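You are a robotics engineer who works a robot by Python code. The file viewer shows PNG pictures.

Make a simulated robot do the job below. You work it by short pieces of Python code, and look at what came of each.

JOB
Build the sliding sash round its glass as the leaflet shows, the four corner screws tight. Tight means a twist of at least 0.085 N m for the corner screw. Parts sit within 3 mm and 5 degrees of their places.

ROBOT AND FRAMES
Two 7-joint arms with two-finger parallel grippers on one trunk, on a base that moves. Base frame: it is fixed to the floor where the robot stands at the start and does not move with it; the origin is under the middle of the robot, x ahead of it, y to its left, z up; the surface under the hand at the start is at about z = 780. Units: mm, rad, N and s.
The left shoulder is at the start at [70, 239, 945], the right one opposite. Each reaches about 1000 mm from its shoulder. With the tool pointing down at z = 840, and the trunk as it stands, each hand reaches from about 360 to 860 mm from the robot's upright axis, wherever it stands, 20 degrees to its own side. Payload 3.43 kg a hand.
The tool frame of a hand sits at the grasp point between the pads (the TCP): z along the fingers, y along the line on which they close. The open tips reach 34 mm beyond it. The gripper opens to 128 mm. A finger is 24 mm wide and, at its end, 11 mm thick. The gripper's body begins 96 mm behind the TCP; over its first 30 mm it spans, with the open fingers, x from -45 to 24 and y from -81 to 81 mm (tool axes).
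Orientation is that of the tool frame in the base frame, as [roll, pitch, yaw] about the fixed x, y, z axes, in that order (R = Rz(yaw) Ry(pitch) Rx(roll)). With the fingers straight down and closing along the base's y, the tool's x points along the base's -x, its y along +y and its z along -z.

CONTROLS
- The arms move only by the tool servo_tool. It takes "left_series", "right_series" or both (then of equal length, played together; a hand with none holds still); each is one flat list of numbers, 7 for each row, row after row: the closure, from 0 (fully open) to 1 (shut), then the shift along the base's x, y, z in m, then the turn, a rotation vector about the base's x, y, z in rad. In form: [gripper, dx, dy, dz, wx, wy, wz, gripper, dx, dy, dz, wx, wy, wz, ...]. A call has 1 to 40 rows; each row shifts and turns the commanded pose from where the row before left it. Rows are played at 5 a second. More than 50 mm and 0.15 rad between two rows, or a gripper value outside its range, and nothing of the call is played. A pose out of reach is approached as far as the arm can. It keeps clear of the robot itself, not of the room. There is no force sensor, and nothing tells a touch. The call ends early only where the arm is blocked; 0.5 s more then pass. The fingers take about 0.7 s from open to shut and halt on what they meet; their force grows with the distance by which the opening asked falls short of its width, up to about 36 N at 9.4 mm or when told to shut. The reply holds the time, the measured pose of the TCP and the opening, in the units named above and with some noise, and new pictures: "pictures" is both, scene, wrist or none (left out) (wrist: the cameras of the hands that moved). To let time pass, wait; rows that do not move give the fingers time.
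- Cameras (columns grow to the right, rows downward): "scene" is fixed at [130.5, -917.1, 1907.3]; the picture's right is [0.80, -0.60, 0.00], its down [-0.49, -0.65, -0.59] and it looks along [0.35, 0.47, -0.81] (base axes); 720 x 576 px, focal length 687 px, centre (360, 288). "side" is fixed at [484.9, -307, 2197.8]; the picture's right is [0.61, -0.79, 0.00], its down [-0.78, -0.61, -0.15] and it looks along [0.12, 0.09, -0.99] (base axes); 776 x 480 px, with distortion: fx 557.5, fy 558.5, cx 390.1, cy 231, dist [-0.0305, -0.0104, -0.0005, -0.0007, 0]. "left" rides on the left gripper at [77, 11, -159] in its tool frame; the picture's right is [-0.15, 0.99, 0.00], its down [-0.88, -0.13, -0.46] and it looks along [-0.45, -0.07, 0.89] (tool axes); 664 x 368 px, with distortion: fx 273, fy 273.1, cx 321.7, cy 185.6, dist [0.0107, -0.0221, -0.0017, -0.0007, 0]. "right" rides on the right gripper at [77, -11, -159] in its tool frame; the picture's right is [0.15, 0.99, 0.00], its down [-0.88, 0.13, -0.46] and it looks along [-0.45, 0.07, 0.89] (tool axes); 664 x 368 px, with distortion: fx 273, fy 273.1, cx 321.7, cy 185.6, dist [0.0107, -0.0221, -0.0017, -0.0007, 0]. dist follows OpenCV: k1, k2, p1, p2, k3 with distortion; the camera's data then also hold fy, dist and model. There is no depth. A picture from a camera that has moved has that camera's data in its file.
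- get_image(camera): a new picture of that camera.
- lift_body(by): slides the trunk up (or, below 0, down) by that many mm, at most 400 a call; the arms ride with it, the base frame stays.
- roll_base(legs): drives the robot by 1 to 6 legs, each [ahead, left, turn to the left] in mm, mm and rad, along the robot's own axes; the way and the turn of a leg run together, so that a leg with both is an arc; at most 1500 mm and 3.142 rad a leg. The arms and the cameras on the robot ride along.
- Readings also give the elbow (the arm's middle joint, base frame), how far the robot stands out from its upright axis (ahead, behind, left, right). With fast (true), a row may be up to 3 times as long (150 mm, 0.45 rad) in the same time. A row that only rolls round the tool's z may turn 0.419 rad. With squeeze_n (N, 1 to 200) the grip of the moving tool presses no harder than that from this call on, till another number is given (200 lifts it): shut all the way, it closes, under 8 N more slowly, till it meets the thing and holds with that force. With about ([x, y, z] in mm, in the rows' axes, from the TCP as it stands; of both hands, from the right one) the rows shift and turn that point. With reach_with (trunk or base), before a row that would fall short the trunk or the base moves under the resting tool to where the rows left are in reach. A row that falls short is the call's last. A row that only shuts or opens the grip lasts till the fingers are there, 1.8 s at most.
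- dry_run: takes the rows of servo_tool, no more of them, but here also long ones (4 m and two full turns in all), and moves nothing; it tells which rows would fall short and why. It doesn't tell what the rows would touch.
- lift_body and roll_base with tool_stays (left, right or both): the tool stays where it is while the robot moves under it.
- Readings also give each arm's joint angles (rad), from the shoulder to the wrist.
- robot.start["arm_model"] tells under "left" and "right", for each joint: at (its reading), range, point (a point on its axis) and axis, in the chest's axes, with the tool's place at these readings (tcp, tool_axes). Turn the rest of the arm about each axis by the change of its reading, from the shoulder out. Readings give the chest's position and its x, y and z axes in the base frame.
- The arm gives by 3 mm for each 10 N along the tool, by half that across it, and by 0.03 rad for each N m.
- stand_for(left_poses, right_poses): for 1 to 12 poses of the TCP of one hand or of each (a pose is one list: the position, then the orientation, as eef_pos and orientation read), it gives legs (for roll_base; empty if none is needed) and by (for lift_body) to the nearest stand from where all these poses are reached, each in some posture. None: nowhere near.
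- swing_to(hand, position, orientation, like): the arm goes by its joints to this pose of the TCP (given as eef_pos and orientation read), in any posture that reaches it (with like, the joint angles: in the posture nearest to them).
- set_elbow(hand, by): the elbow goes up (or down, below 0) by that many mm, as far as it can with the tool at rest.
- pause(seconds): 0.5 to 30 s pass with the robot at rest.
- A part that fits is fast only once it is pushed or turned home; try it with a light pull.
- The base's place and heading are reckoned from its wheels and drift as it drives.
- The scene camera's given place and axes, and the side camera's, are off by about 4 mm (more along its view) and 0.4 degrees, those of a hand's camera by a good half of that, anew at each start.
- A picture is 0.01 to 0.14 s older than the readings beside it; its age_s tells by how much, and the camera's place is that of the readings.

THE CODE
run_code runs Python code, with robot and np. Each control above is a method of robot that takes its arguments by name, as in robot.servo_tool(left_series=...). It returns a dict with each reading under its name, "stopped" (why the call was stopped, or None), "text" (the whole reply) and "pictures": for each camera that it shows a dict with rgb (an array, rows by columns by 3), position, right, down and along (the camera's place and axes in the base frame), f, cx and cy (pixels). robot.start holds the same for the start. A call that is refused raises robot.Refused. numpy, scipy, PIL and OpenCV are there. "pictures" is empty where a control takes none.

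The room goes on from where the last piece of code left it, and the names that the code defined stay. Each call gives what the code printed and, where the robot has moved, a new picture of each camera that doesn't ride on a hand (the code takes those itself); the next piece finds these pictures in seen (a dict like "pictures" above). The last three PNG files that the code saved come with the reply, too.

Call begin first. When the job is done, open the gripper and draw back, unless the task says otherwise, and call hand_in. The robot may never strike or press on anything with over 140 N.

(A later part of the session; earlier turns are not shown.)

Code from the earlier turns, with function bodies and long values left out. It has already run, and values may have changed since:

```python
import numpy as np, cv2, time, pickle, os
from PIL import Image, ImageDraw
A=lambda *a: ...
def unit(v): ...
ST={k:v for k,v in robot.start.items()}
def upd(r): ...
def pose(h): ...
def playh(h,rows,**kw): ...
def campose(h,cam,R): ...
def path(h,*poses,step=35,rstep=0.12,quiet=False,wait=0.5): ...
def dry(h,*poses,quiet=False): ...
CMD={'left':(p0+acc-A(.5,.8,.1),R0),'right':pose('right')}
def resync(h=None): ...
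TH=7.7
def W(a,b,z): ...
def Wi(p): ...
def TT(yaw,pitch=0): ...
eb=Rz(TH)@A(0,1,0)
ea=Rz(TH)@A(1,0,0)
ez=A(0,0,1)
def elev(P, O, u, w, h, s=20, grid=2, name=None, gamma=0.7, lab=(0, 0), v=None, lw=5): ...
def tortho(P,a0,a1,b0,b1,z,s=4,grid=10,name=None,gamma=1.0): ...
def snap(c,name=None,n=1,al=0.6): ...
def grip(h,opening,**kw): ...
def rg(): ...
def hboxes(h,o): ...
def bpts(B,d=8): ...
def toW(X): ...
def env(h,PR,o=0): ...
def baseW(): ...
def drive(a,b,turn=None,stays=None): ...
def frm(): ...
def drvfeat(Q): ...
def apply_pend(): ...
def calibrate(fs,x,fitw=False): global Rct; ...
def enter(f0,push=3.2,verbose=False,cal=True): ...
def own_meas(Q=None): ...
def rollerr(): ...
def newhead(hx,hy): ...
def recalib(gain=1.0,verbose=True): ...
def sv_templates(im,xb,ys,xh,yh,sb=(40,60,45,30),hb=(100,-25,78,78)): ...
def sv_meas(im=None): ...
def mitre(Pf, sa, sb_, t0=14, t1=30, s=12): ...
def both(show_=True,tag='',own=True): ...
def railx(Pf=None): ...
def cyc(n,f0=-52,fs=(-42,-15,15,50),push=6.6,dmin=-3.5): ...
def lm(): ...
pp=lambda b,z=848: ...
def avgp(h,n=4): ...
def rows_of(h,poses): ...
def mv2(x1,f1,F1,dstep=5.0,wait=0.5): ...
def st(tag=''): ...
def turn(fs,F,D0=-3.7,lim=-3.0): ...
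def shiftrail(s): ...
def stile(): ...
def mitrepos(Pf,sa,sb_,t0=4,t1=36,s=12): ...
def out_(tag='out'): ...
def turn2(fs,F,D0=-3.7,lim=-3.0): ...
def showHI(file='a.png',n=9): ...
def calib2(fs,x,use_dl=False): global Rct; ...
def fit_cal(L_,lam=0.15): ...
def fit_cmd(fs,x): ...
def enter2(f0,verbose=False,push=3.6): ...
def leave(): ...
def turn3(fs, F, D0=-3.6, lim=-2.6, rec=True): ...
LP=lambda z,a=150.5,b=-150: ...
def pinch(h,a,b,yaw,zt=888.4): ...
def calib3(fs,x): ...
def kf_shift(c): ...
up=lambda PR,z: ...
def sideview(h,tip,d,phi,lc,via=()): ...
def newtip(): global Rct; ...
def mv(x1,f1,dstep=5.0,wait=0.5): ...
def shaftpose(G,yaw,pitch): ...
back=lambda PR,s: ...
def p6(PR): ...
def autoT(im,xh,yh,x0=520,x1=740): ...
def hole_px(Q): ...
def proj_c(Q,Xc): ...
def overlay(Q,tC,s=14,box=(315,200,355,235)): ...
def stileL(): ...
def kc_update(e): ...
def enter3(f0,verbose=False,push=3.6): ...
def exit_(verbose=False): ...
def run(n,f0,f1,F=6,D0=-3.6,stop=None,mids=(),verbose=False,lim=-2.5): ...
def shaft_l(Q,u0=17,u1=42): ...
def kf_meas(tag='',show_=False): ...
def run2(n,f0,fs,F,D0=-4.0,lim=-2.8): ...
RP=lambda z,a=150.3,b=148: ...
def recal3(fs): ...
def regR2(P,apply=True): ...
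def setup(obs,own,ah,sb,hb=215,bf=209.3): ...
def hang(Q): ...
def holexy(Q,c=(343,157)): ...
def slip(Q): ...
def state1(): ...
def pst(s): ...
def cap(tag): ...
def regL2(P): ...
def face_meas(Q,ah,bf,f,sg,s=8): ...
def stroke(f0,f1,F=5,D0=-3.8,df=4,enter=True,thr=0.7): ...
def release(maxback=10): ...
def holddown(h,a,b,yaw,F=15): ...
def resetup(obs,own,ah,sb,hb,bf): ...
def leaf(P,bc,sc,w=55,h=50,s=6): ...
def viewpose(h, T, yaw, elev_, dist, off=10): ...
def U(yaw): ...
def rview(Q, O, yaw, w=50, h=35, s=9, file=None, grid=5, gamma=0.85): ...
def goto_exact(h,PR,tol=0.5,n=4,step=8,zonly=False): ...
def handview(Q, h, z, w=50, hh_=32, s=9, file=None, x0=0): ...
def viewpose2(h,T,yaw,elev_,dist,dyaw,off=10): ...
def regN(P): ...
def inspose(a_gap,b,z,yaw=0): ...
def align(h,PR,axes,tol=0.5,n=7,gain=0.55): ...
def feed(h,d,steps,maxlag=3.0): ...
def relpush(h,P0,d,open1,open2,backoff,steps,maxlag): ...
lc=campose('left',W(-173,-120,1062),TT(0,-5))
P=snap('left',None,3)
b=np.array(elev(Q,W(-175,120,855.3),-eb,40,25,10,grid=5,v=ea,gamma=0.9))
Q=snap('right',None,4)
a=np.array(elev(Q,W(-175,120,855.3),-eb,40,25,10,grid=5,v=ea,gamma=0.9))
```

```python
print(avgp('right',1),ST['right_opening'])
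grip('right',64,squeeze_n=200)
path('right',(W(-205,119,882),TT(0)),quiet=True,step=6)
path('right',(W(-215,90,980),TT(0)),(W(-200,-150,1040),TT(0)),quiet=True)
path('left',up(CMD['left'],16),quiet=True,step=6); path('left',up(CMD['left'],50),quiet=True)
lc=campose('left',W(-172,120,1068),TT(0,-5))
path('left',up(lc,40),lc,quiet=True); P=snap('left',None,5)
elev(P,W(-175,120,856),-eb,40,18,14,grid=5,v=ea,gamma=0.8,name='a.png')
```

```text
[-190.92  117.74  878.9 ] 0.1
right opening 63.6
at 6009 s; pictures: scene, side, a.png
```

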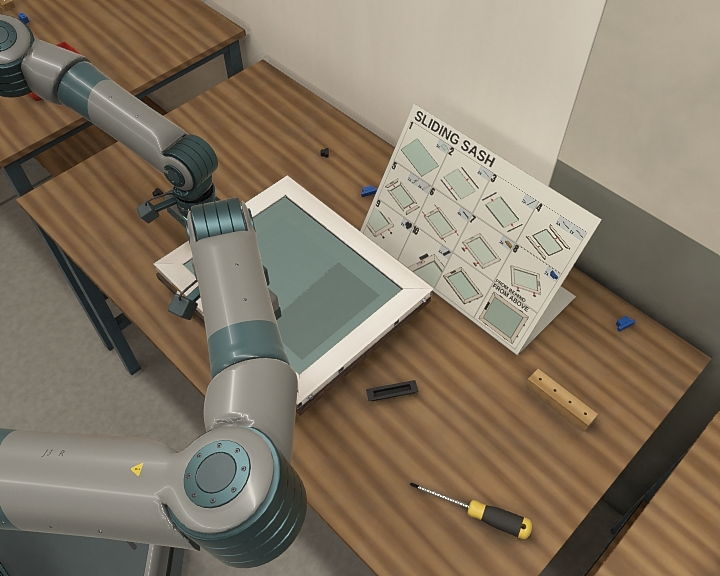

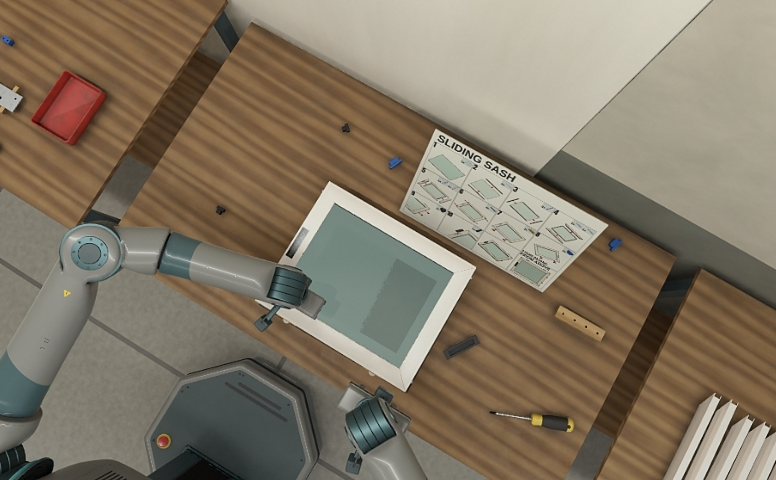

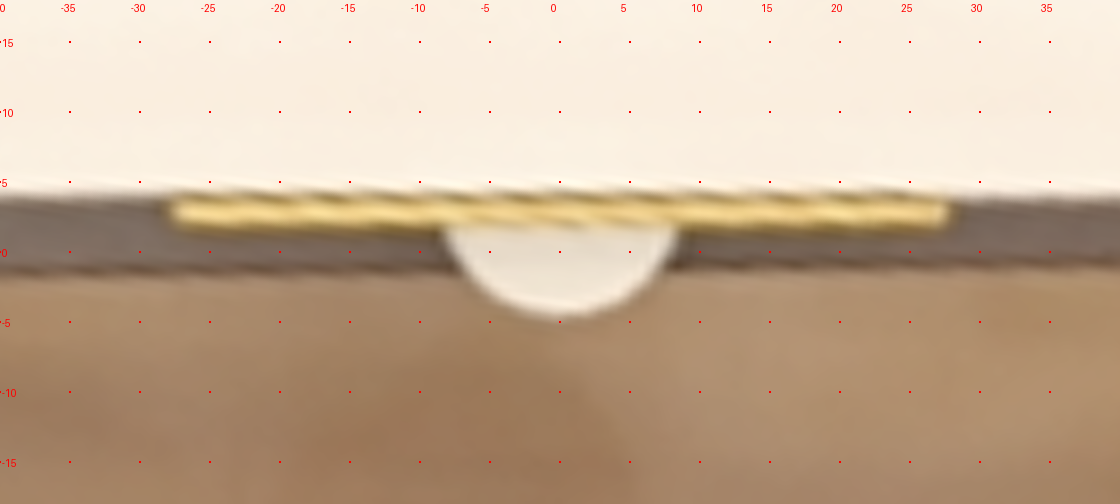

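```python
path('left',up(CMD['left'],100),(W(-200,370,1100),TT(0)),quiet=True)
path('right',(W(-200,-110,1100),TT(0)),quiet=True)
Pn=snap('side',None,5)
a=np.array(tortho(Pn,280,420,40,330,788,s=4,grid=20)); b=np.array(tortho(Pn,-60,60,330,620,788,s=4,grid=20))
Image.fromarray(np.vstack([a,b])).save('a.png')
tortho(Pn,-220,240,-260,260,858,s=2,grid=20,name='b.png')
```

```text
at 6015 s; pictures: scene, side, a.png, b.png
```

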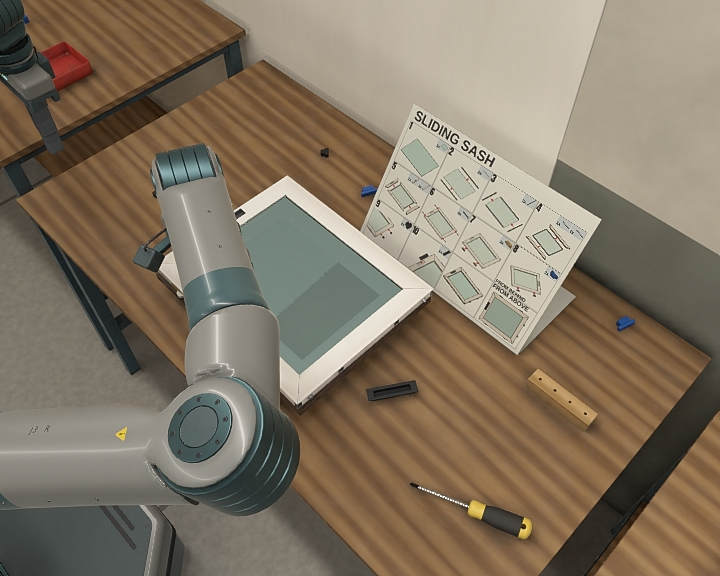

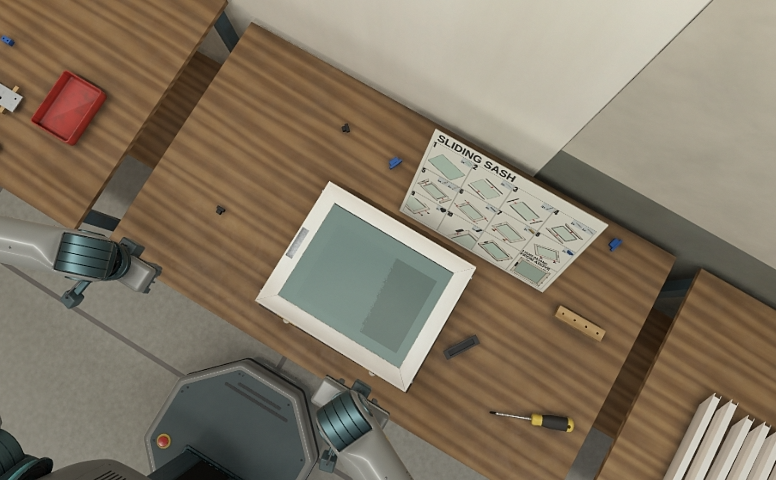

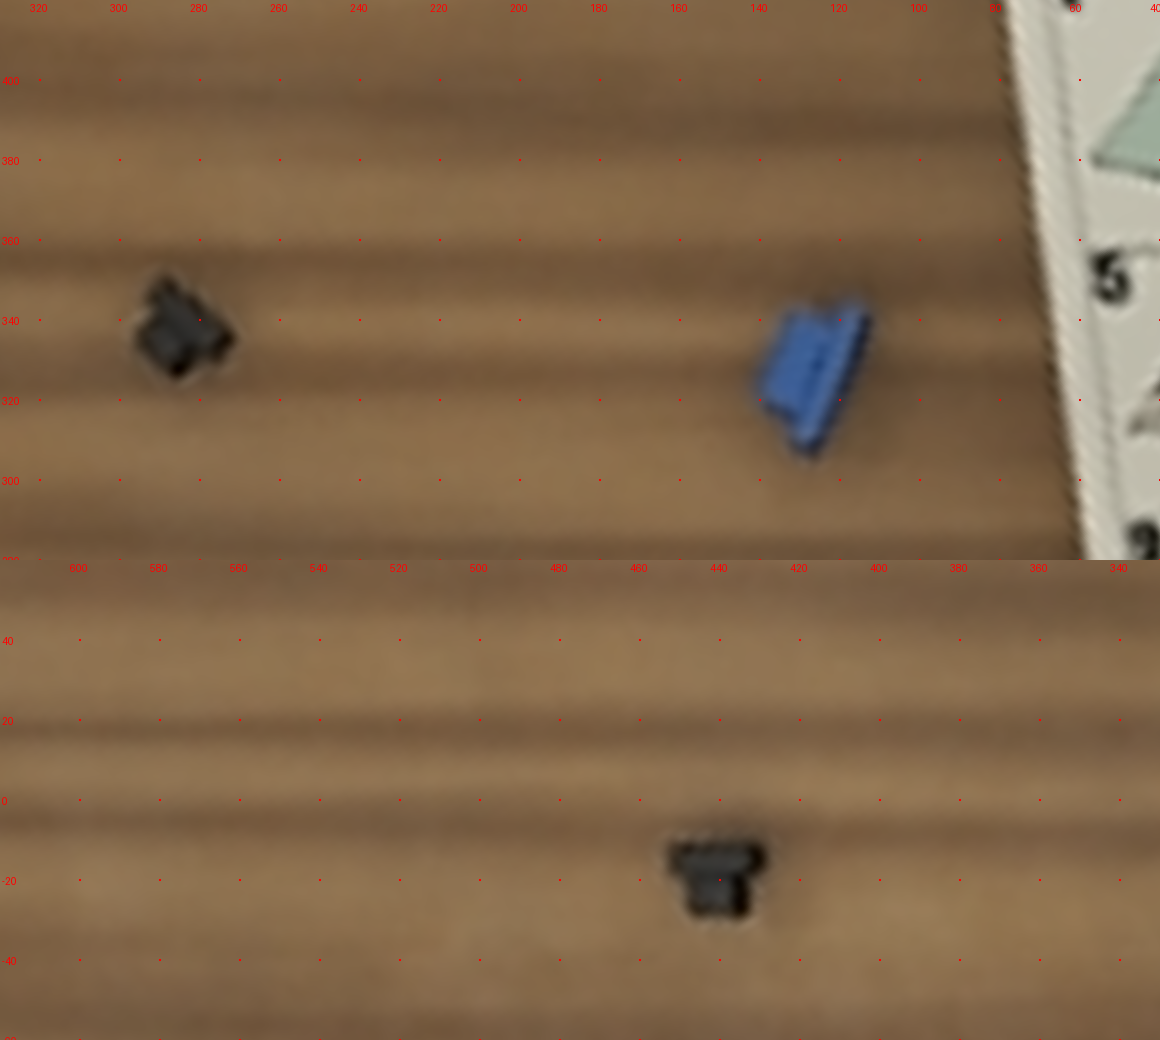

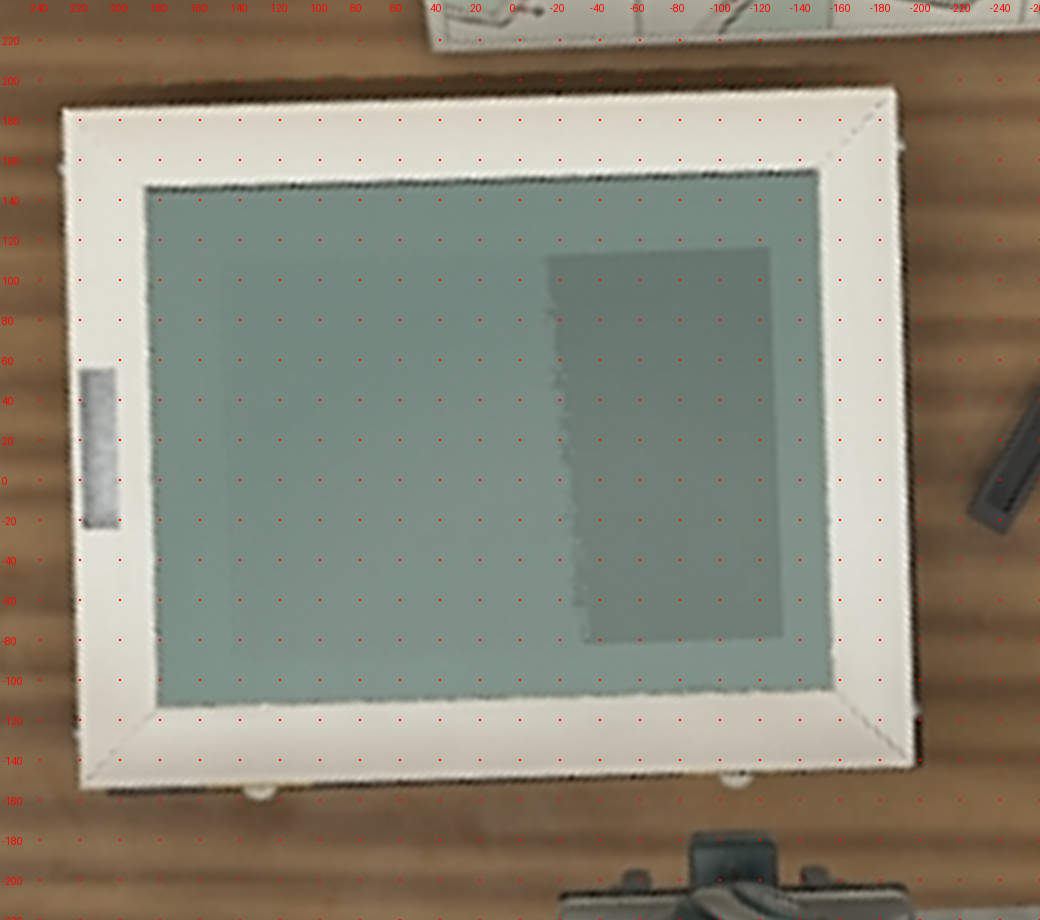

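```python
r=upd(robot.lift_body(by=float(1130-ST['chest position'][2]))); resync()
drive(-700,0); drive(-530,0,turn=-28)
print(ST['chest position'])
lc=campose('left',W(270,170,1030),TT(-10,0)); print(Wi(lc[0]),env('left',lc))
vv=up(lc,50); print(dry('left',(W(200,200,1000),TT(-10)),vv))
lc=campose('left',W(270,190,1040),TT(-10,0))
path('left',(W(200,200,1000),TT(-10)),lc,quiet=True)
P=snap('left',None,4); Pg=P
tortho(P,190,400,-10,320,788,s=3.6,grid=20,name='a.png')
Image.fromarray(P['rgb']).resize((1328,736),Image.BICUBIC).save('b.png')
```

```text
drive None [-706.7   -0.1    0.3] L [-203.  216. 1027.] R [-202. -264. 1027.]
drive None [-524.1    1.7  -27.3] L [  19.  -41. 1028.] R [-205. -466. 1027.]
[-30.9, -285.4, 1131.5]
[343.92  145.796 871.   ] {'table': 57, 'sash': 153, 'block': 537, 'leaf': 999}
5 rows: every row is in reach
True
at 6027 s; pictures: scene, side, a.png, b.png
```

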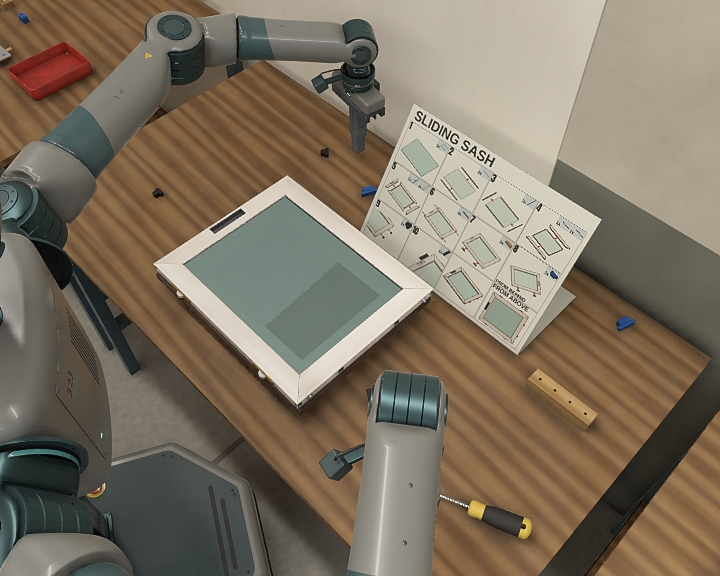

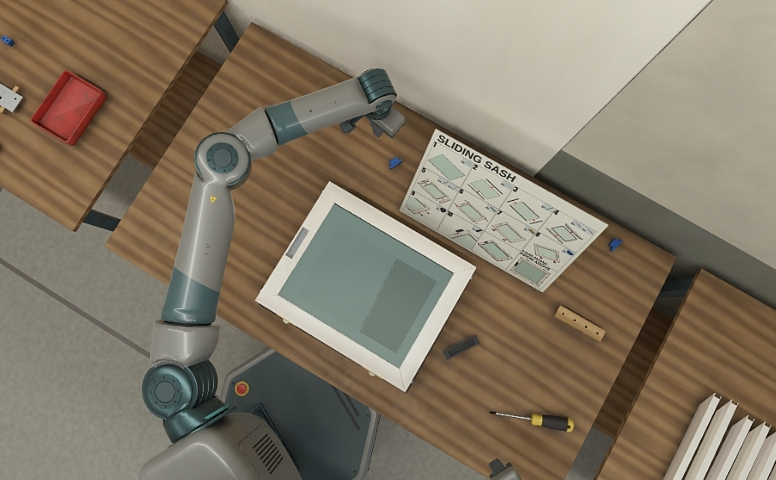

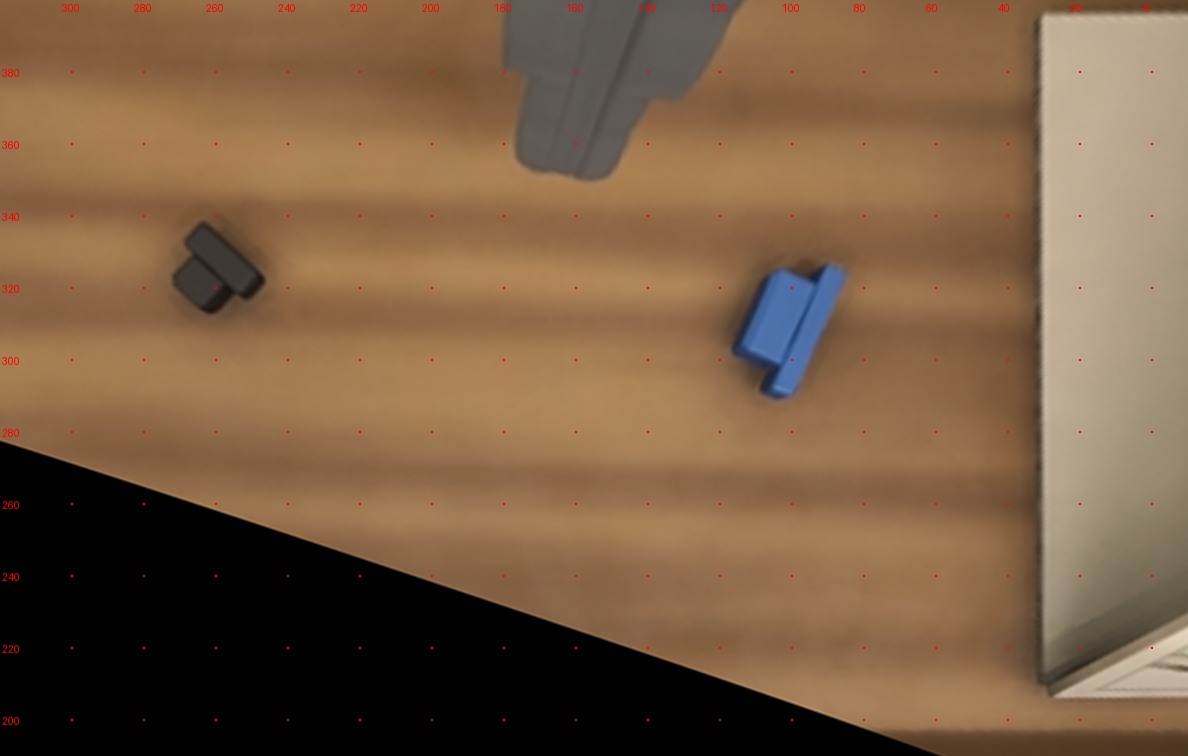

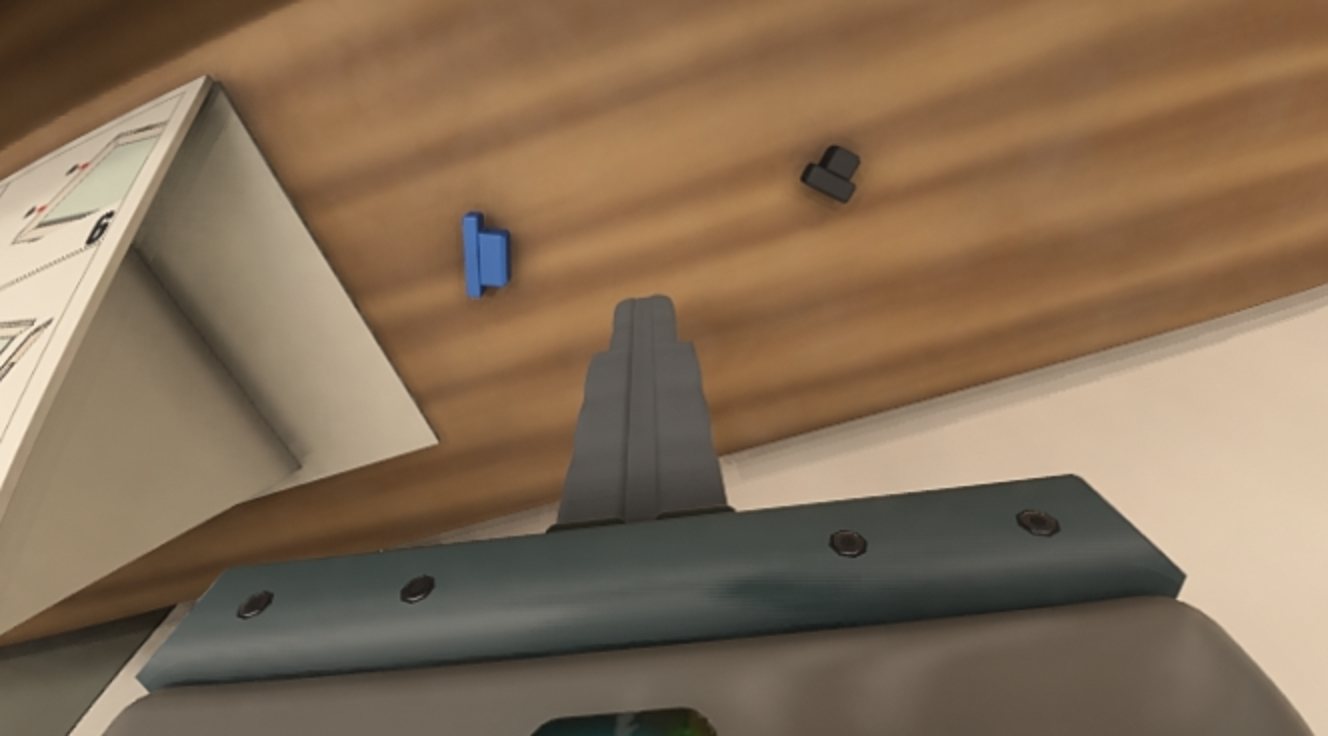

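```python
def leafclear(h,PR,o,bl=31,br=-396,a0=207):
    X=toW(bpts(hboxes(h,o))@PR[1].T+PR[0]); n=unit(A(-66,0,40)); v=unit(A(40,0,66))
    D=X-A(a0,0,785); dn=np.abs(D@n+2)-2; s=D@v; ds=np.maximum(0,np.maximum(-s,s-310)); db=np.maximum(0,np.maximum(X[:,1]-bl,br-X[:,1]))
    return round(float(np.sqrt(np.maximum(dn,0)**2+ds**2+db**2).min()),1), round(float(X[:,0].max()))
HC=W(307.5,97.5,0); yw=-113.0
gp=(HC-U(yw)*12.7+ez*817.6,TT(yw,22)); print(leafclear('left',gp,52),leafclear('left',up(gp,30),52),env('left',gp,52))
vs=[(W(300,220,930),TT(-50,10)),(W(300,190,900),TT(yw,22)),up(gp,25)]
print([leafclear('left',v,52) for v in vs],dry('left',*vs,gp))
grip('left',52)
path('left',*vs,quiet=True)
Q=snap('left',None,4); print(avgp('left',2),Wi(gp[0]))
rview(Q,HC+ez*792,yw,w=45,h=30,file='a.png',s=11)
```

```text
(70.5, 436) (63.6, 436) {'table': 1, 'sash': 88, 'block': 528, 'leaf': 999}
7 rows: every row is in reach
[(144.5, 383), (124.2, 424), (64.7, 436)] True
left opening 52.4
[313.81 108.57 843.45] [312.462 109.19  817.6  ]
at 6035 s; pictures: scene, side, a.png
```

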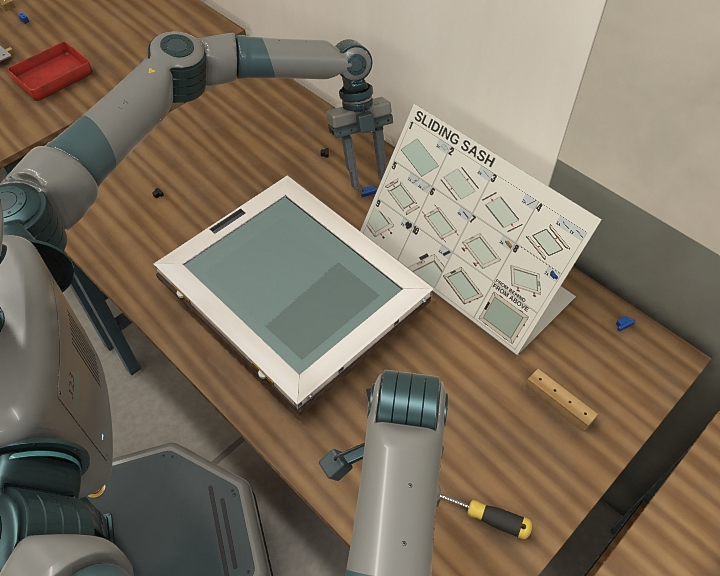

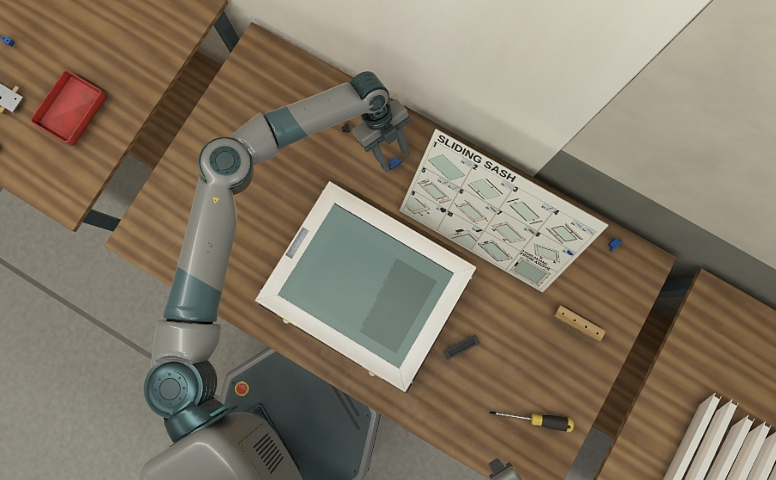

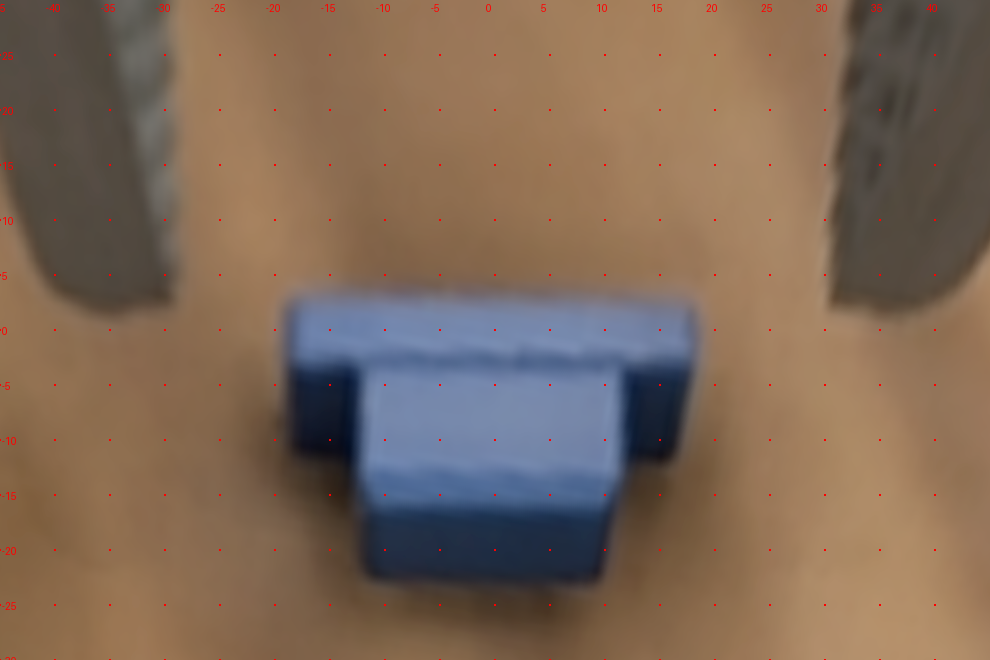

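```python
path('left',up(gp,8),quiet=True,step=10); align('left',gp,[2],tol=0.8,n=4)
for o in (44,39,34,0): grip('left',o)
zg=avgp('left',2)[2]
assert 35<ST['left_opening']<39
path('left',up(CMD['left'],15),quiet=True,step=8)
HC2=W(150,340,0); y2=-140
sp=(HC2-U(y2)*12.7+ez*zg,TT(y2,22))
vs=[(W(290,190,900),TT(yw,22)),up(sp,70),up(sp,10)]; print(dry('left',*vs,sp),[env('left',v,38) for v in vs[1:]])
path('left',*vs,quiet=True)
def setdown(h,PR,dzs=(4,2,0.7,-0.6,-2)):
    for dz in dzs:
        path(h,up(PR,dz),quiet=True,step=4); p=avgp(h,2); print(dz,p)
        if p[2]<PR[0][2]+0.35: break
setdown('left',sp)
grip('left',42); grip('left',52)
path('left',up(CMD['left'],40),quiet=True,step=12)
yw=40.0; gp=(HC2-U(yw)*7.5+ez*815.8,TT(yw))
vs=[(W(150,340,890),TT(-90,10)),(W(150,340,890),TT(-20,0)),up(gp,50),up(gp,22)]; print(dry('left',*vs,gp))
path('left',*vs,quiet=True)
Q=snap('left',None,4); rview(Q,HC2+ez*792,yw,w=45,h=30,file='a.png',s=11)
```

```text
left at [312.33 110.42 818.05] err [-0.13  1.23  0.45] 0
left opening 44.0
left opening 39.2
left opening 37.3
left opening 36.5
5 rows: every row is in reach
True [{'table': 70, 'sash': 101, 'block': 739, 'leaf': 999}, {'table': 10, 'sash': 97, 'block': 728, 'leaf': 999}]
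4 [160.49 347.59 820.3 ]
2 [160.89 347.55 817.8 ]
0.7 [159.27 348.46 818.5 ]
-0.6 [159.63 348.08 818.2 ]
-2 [159.63 348.08 818.1 ]
left opening 41.8
left opening 51.8
12 rows: every row is in reach
True
at 6073 s; pictures: scene, side, a.png
```

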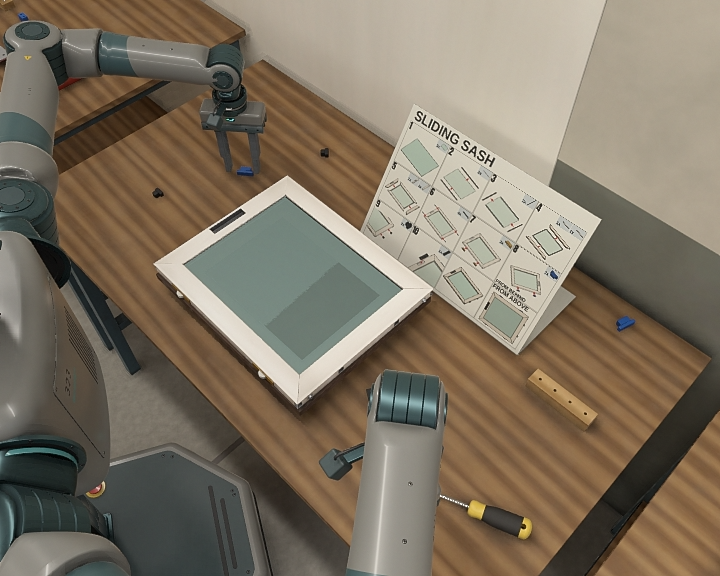

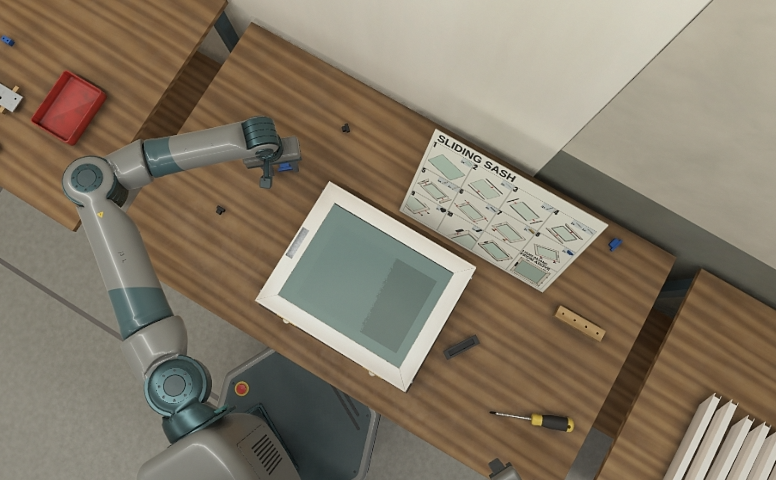

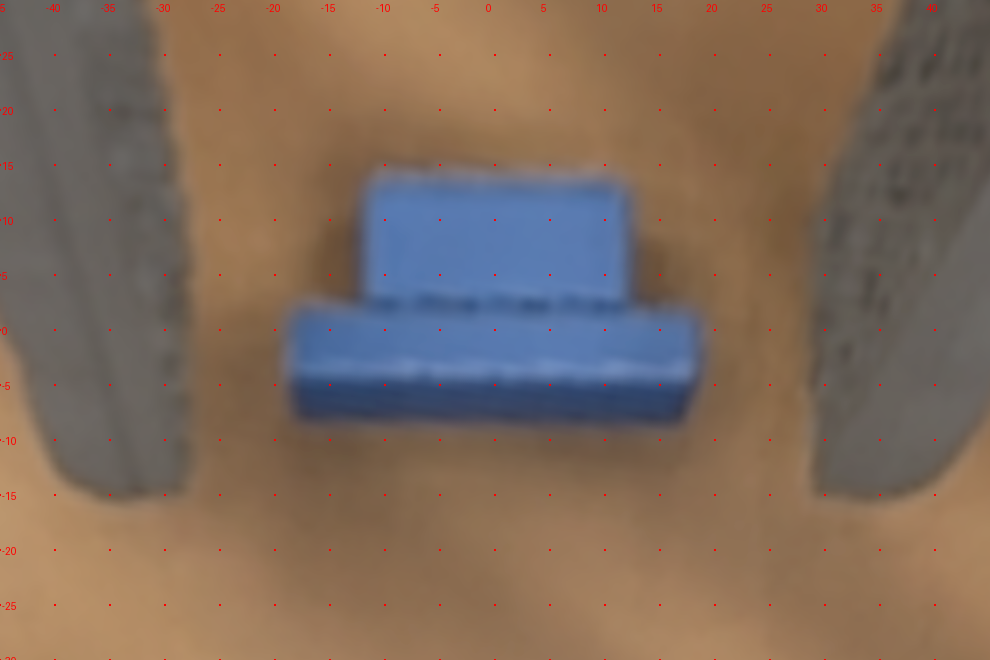

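```python
yw=39.6; HC2=HC2-U(yw)*0.4
gp=(HC2-U(yw)*8.6+ez*815.6,TT(yw))
path('left',up(gp,8),quiet=True,step=10); align('left',gp,[0,1,2],tol=0.8,n=6)
for o in (44,39,34,0): grip('left',o)
pg=avgp('left',2); print(pg)
Q=snap('left',None,4); handview(Q,'left',pg[2]-790.5,w=40,hh_=30,s=12,file='a.png',x0=-8)
path('left',up(CMD['left'],15),quiet=True,step=8); path('left',up(CMD['left'],110),quiet=True)
```

```text
left at [142.68 334.96 815.5 ] err [-0.39  0.7  -0.1 ] 0
left opening 43.9
left opening 38.9
left opening 37.4
left opening 36.8
[143.31 335.2  815.6 ]
at 6088 s; pictures: scene, side, a.png
```

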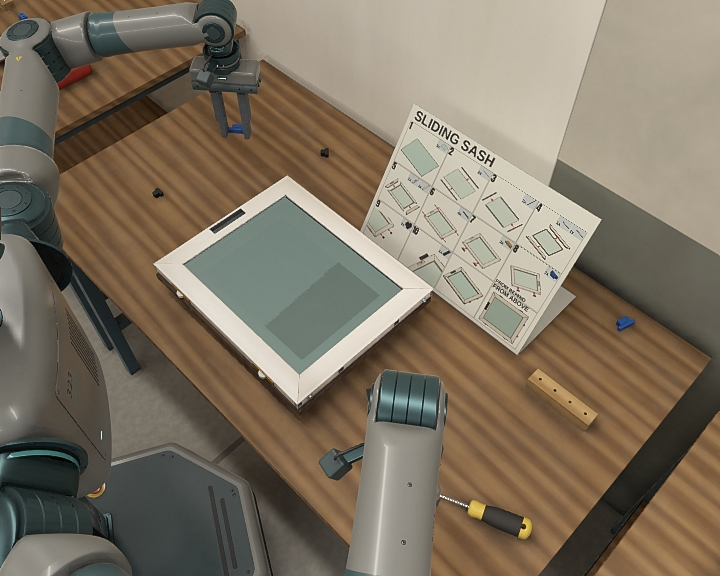

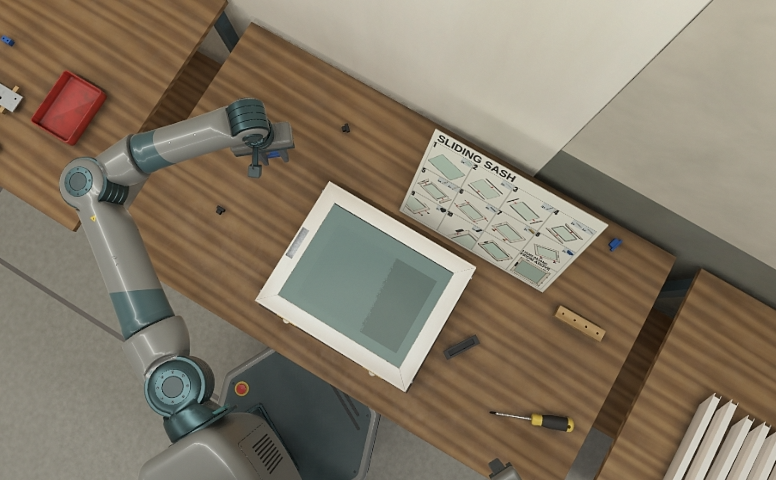

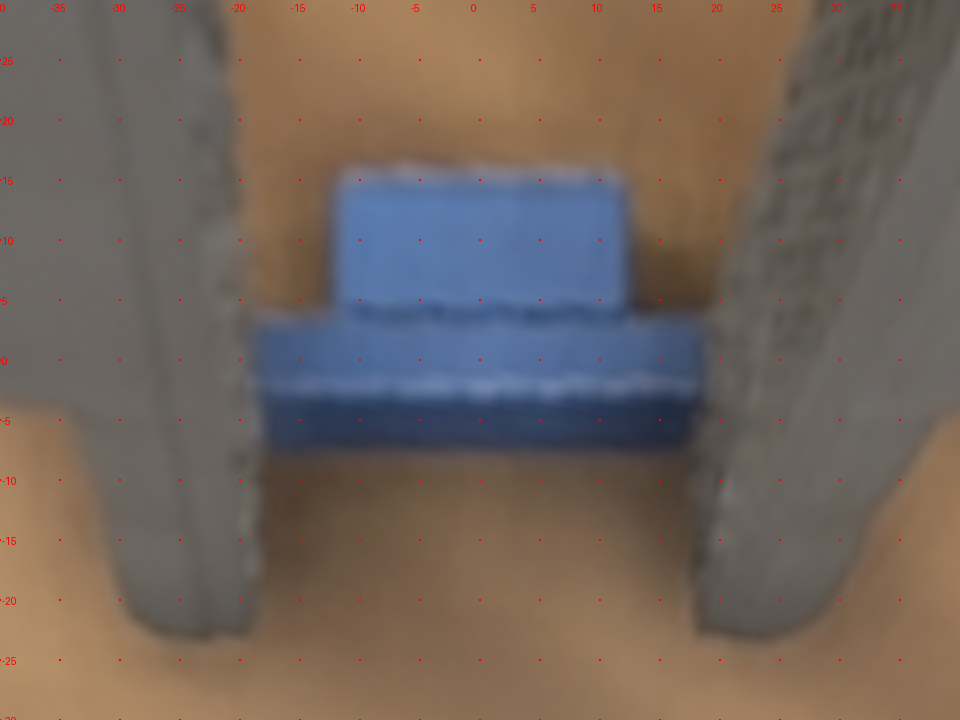

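```python
PART=dict(nose=24.5,zc=815.6-785.5)
vs=[(W(200,280,950),TT(-30)),(W(230,240,950),TT(-100)),(W(250,200,950),TT(-180)),(W(245,122,905),TT(-180,12))]
print([leafclear('left',v,37) for v in vs],dry('left',*vs))
path('left',*vs,quiet=True)
P=snap('left',None,5); print(Wi(P['position']))
a=np.array(elev(P,W(170,120,849.5),eb,60,20,9,grid=5,gamma=0.9)); Image.fromarray(a).save('a.png')
tortho(P,100,220,-20,240,858,s=4,grid=10,name='b.png')
```

```text
13 rows: every row is in reach
[(211.6, 286), (159.2, 322), (114.0, 355), (31.9, 387)] True
[ 357.27   110.938 1044.543]
at 6096 s; pictures: scene, side, a.png, b.png
```

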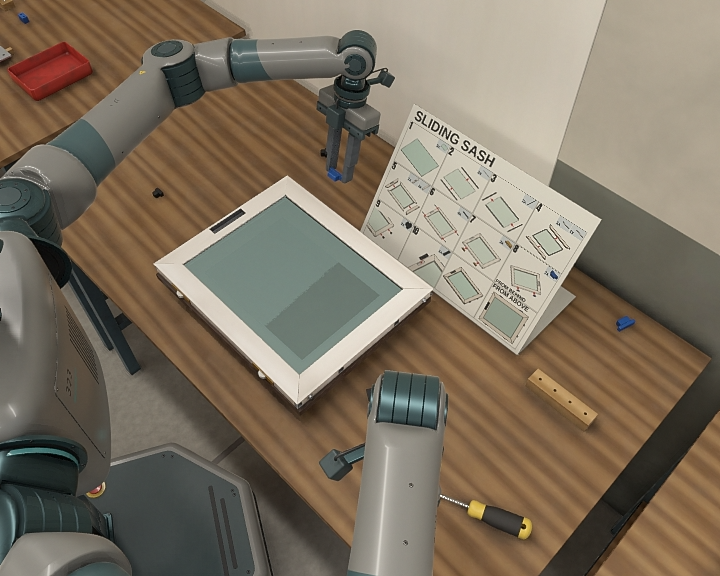

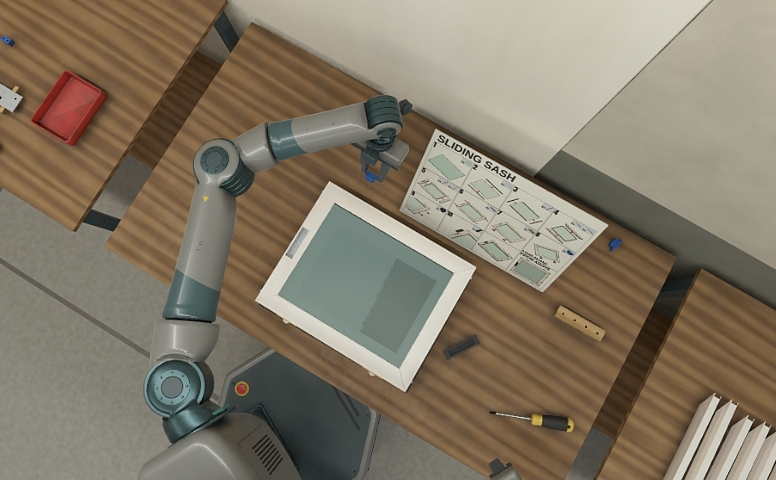

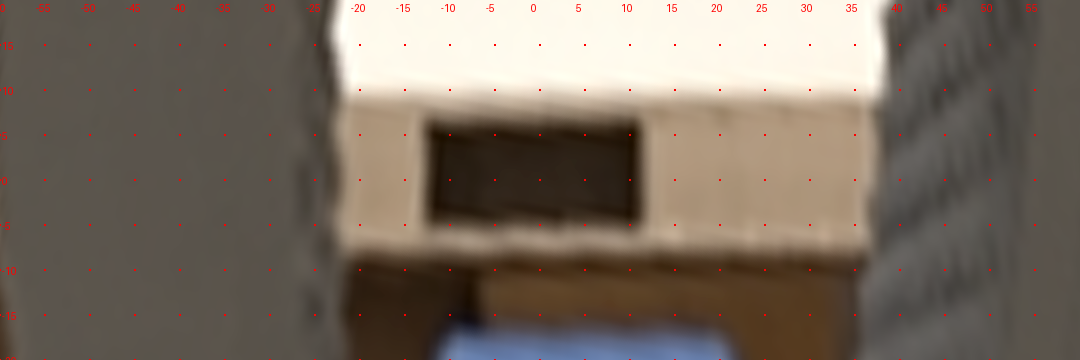

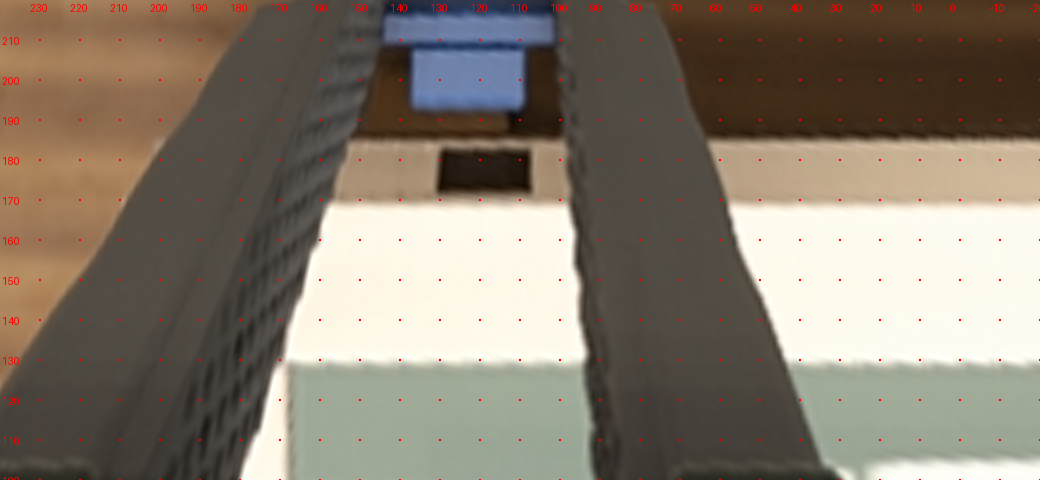

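```python
PART=dict(nose=24.5,zc=29.8)
path('left',(W(230,190,960),TT(-180)),(W(120,170,1000),TT(-190)),quiet=True)
x,y,t=ST['robot x, y, heading']; upd(robot.roll_base(legs=[[0.,0.,float(np.radians(TH)-t)]])); resync(); print(baseW(),Wi(pose('left')[0]),Wi(pose('right')[0]))
r=upd(robot.lift_body(by=float(1170-ST['chest position'][2]))); resync()
vs=[(W(150,260,990),TT(-180)),(W(235,170,950),TT(-180)),(W(225,122,905),TT(-180,0))]
print([leafclear('left',v,37) for v in vs],dry('left',*vs))
path('left',*vs,quiet=True)
hr=(W(-150,70,905),TT(0)); print(dry('right',up(hr,90),hr))
P=snap('left',None,5)
tortho(P,100,220,-20,240,858,s=4,grid=10,name='b.png')
```

```text
[-523.3    1.4    0.6] [-30.761 448.283 998.9  ] [ -24.046 -263.412 1026.3  ]
6 rows: every row is in reach
[(233.3, 255), (105.3, 340), (58.1, 330)] True
5 rows: every row is in reach
True
at 6107 s; pictures: scene, side, b.png
```

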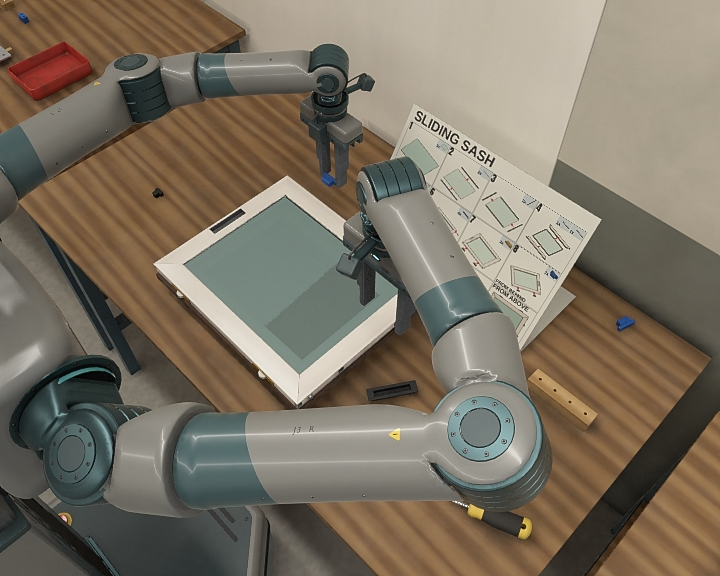

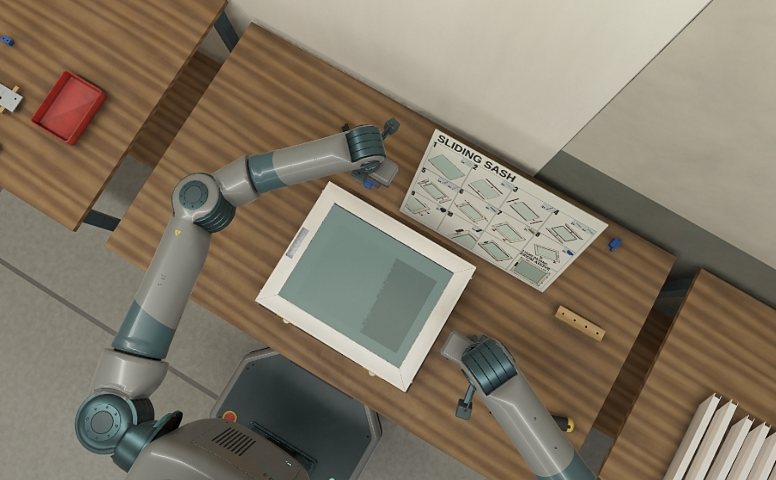

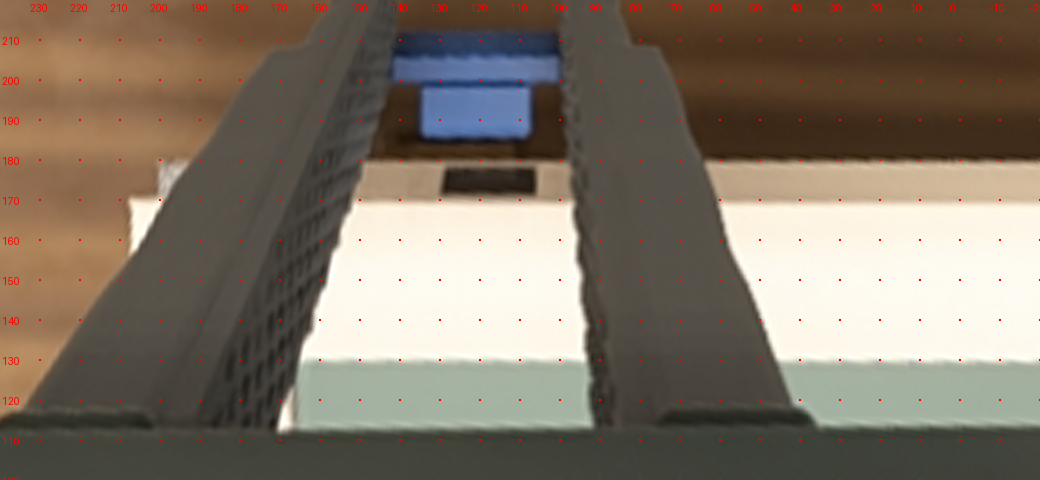

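```python
grip('right',0)
path('right',up(hr,90),hr,quiet=True)
holddown('right',-150,70,0,F=30)
def inspose2(gap,b,z,af=170): return (W(af+PART['nose']+gap,b,z+PART['zc']),TT(-180.2))
ip=inspose2(10,118.3,849.6)
path('left',up(ip,12),quiet=True,step=10); p=align('left',ip,[1,2],tol=0.9,n=3)
Q=snap('left',None,4)
def insview(Q,b,af=170):
    a=np.array(elev(Q,W(af,b,849.5),eb,30,14,14,grid=5,gamma=0.9)); b_=np.array(elev(Q,W(af+15,b,855.2),eb,30,22,14,grid=5,v=-ea,gamma=0.9))
    Image.fromarray(np.vstack([a,b_])).save('a.png')
insview(Q,118)
```

```text
right opening 0.0
897.0 [-150.17   71.37  897.7 ]
894.5 [-148.52   70.21  894.15]
892.0 [-148.65   71.03  891.1 ]
889.5 [-148.56   70.92  891.  ]
888.0 [-148.56   70.92  891.  ]
886.5 [-148.65   71.03  891.  ]
885.0 [-148.66   70.93  891.  ]
883.5 [-148.66   70.93  891.  ]
882.0 [-148.66   70.93  891.  ]
880.5 [-148.66   70.93  891.  ]
left at [204.63 117.64 879.15] err [ 0.13 -0.66 -0.25] 2
at 6142 s; pictures: scene, side, a.png
```

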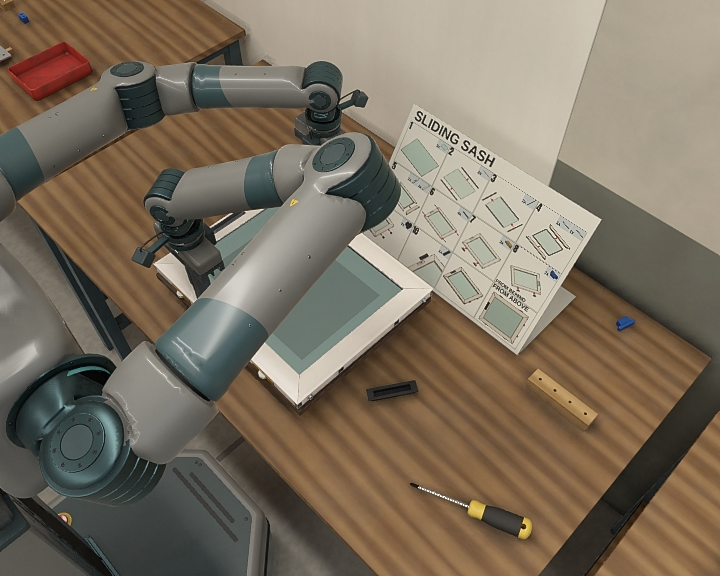

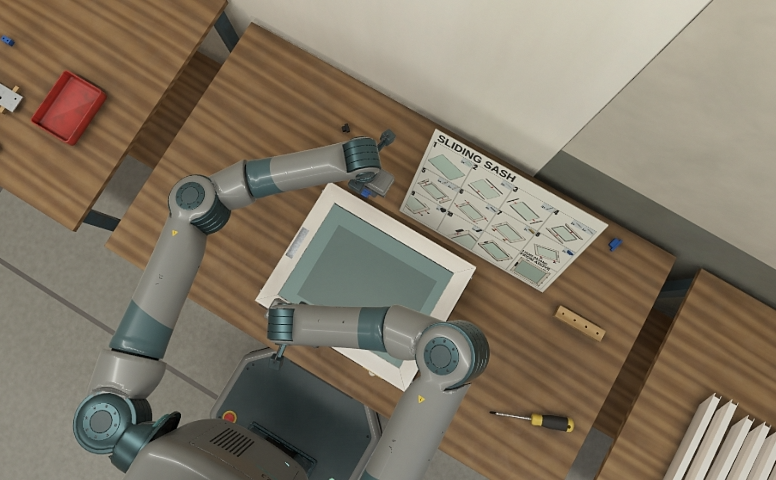

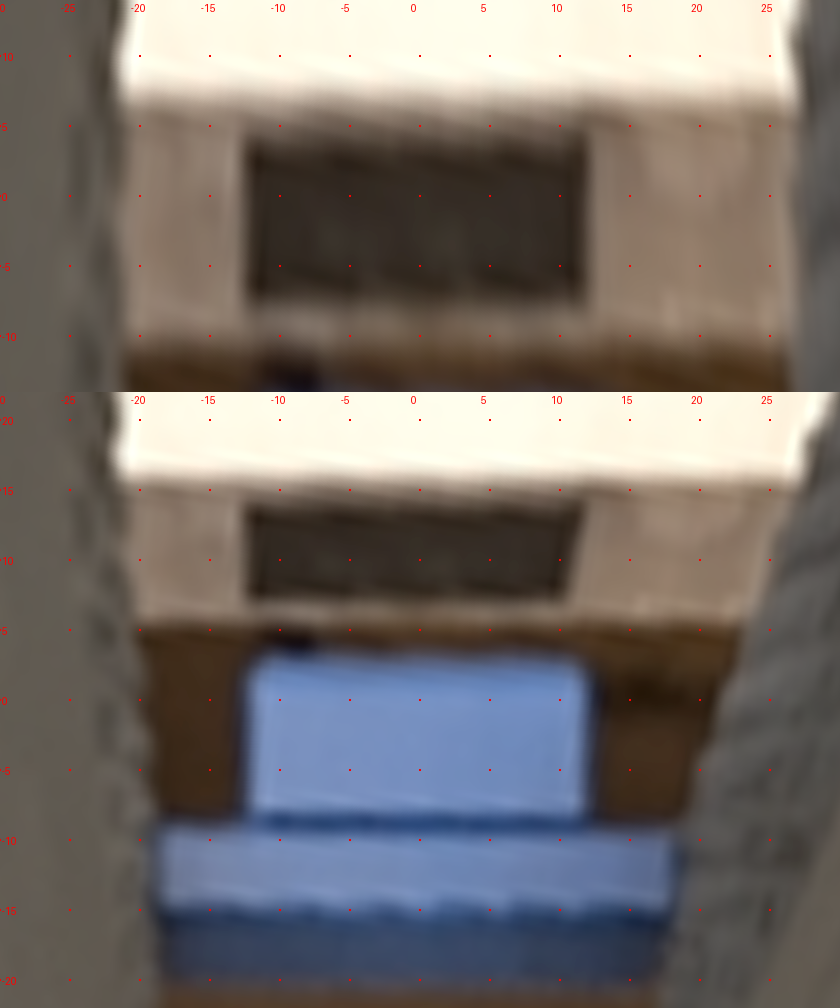

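```python
align('left',inspose2(3.5,117.5,849.6),[1,2],tol=0.6)
ok=feed('left',-ea,[6,3,3],maxlag=2.2)
Q=snap('left',None,4)
elev(Q,W(178,118,855.2),eb,30,22,14,grid=5,v=-ea,gamma=0.9,name='a.png')
```

```text
left at [197.74 117.05 879.25] err [-0.26 -0.45 -0.15] 2
feed 6 [192.9  117.97 880.2 ] lag -0.7 36.8
feed 3 [192.49 118.92 880.5 ] lag 1.9 36.8
feed 3 [191.47 118.21 881.6 ] lag 3.9 36.8
at 6155 s; pictures: scene, side, a.png
```

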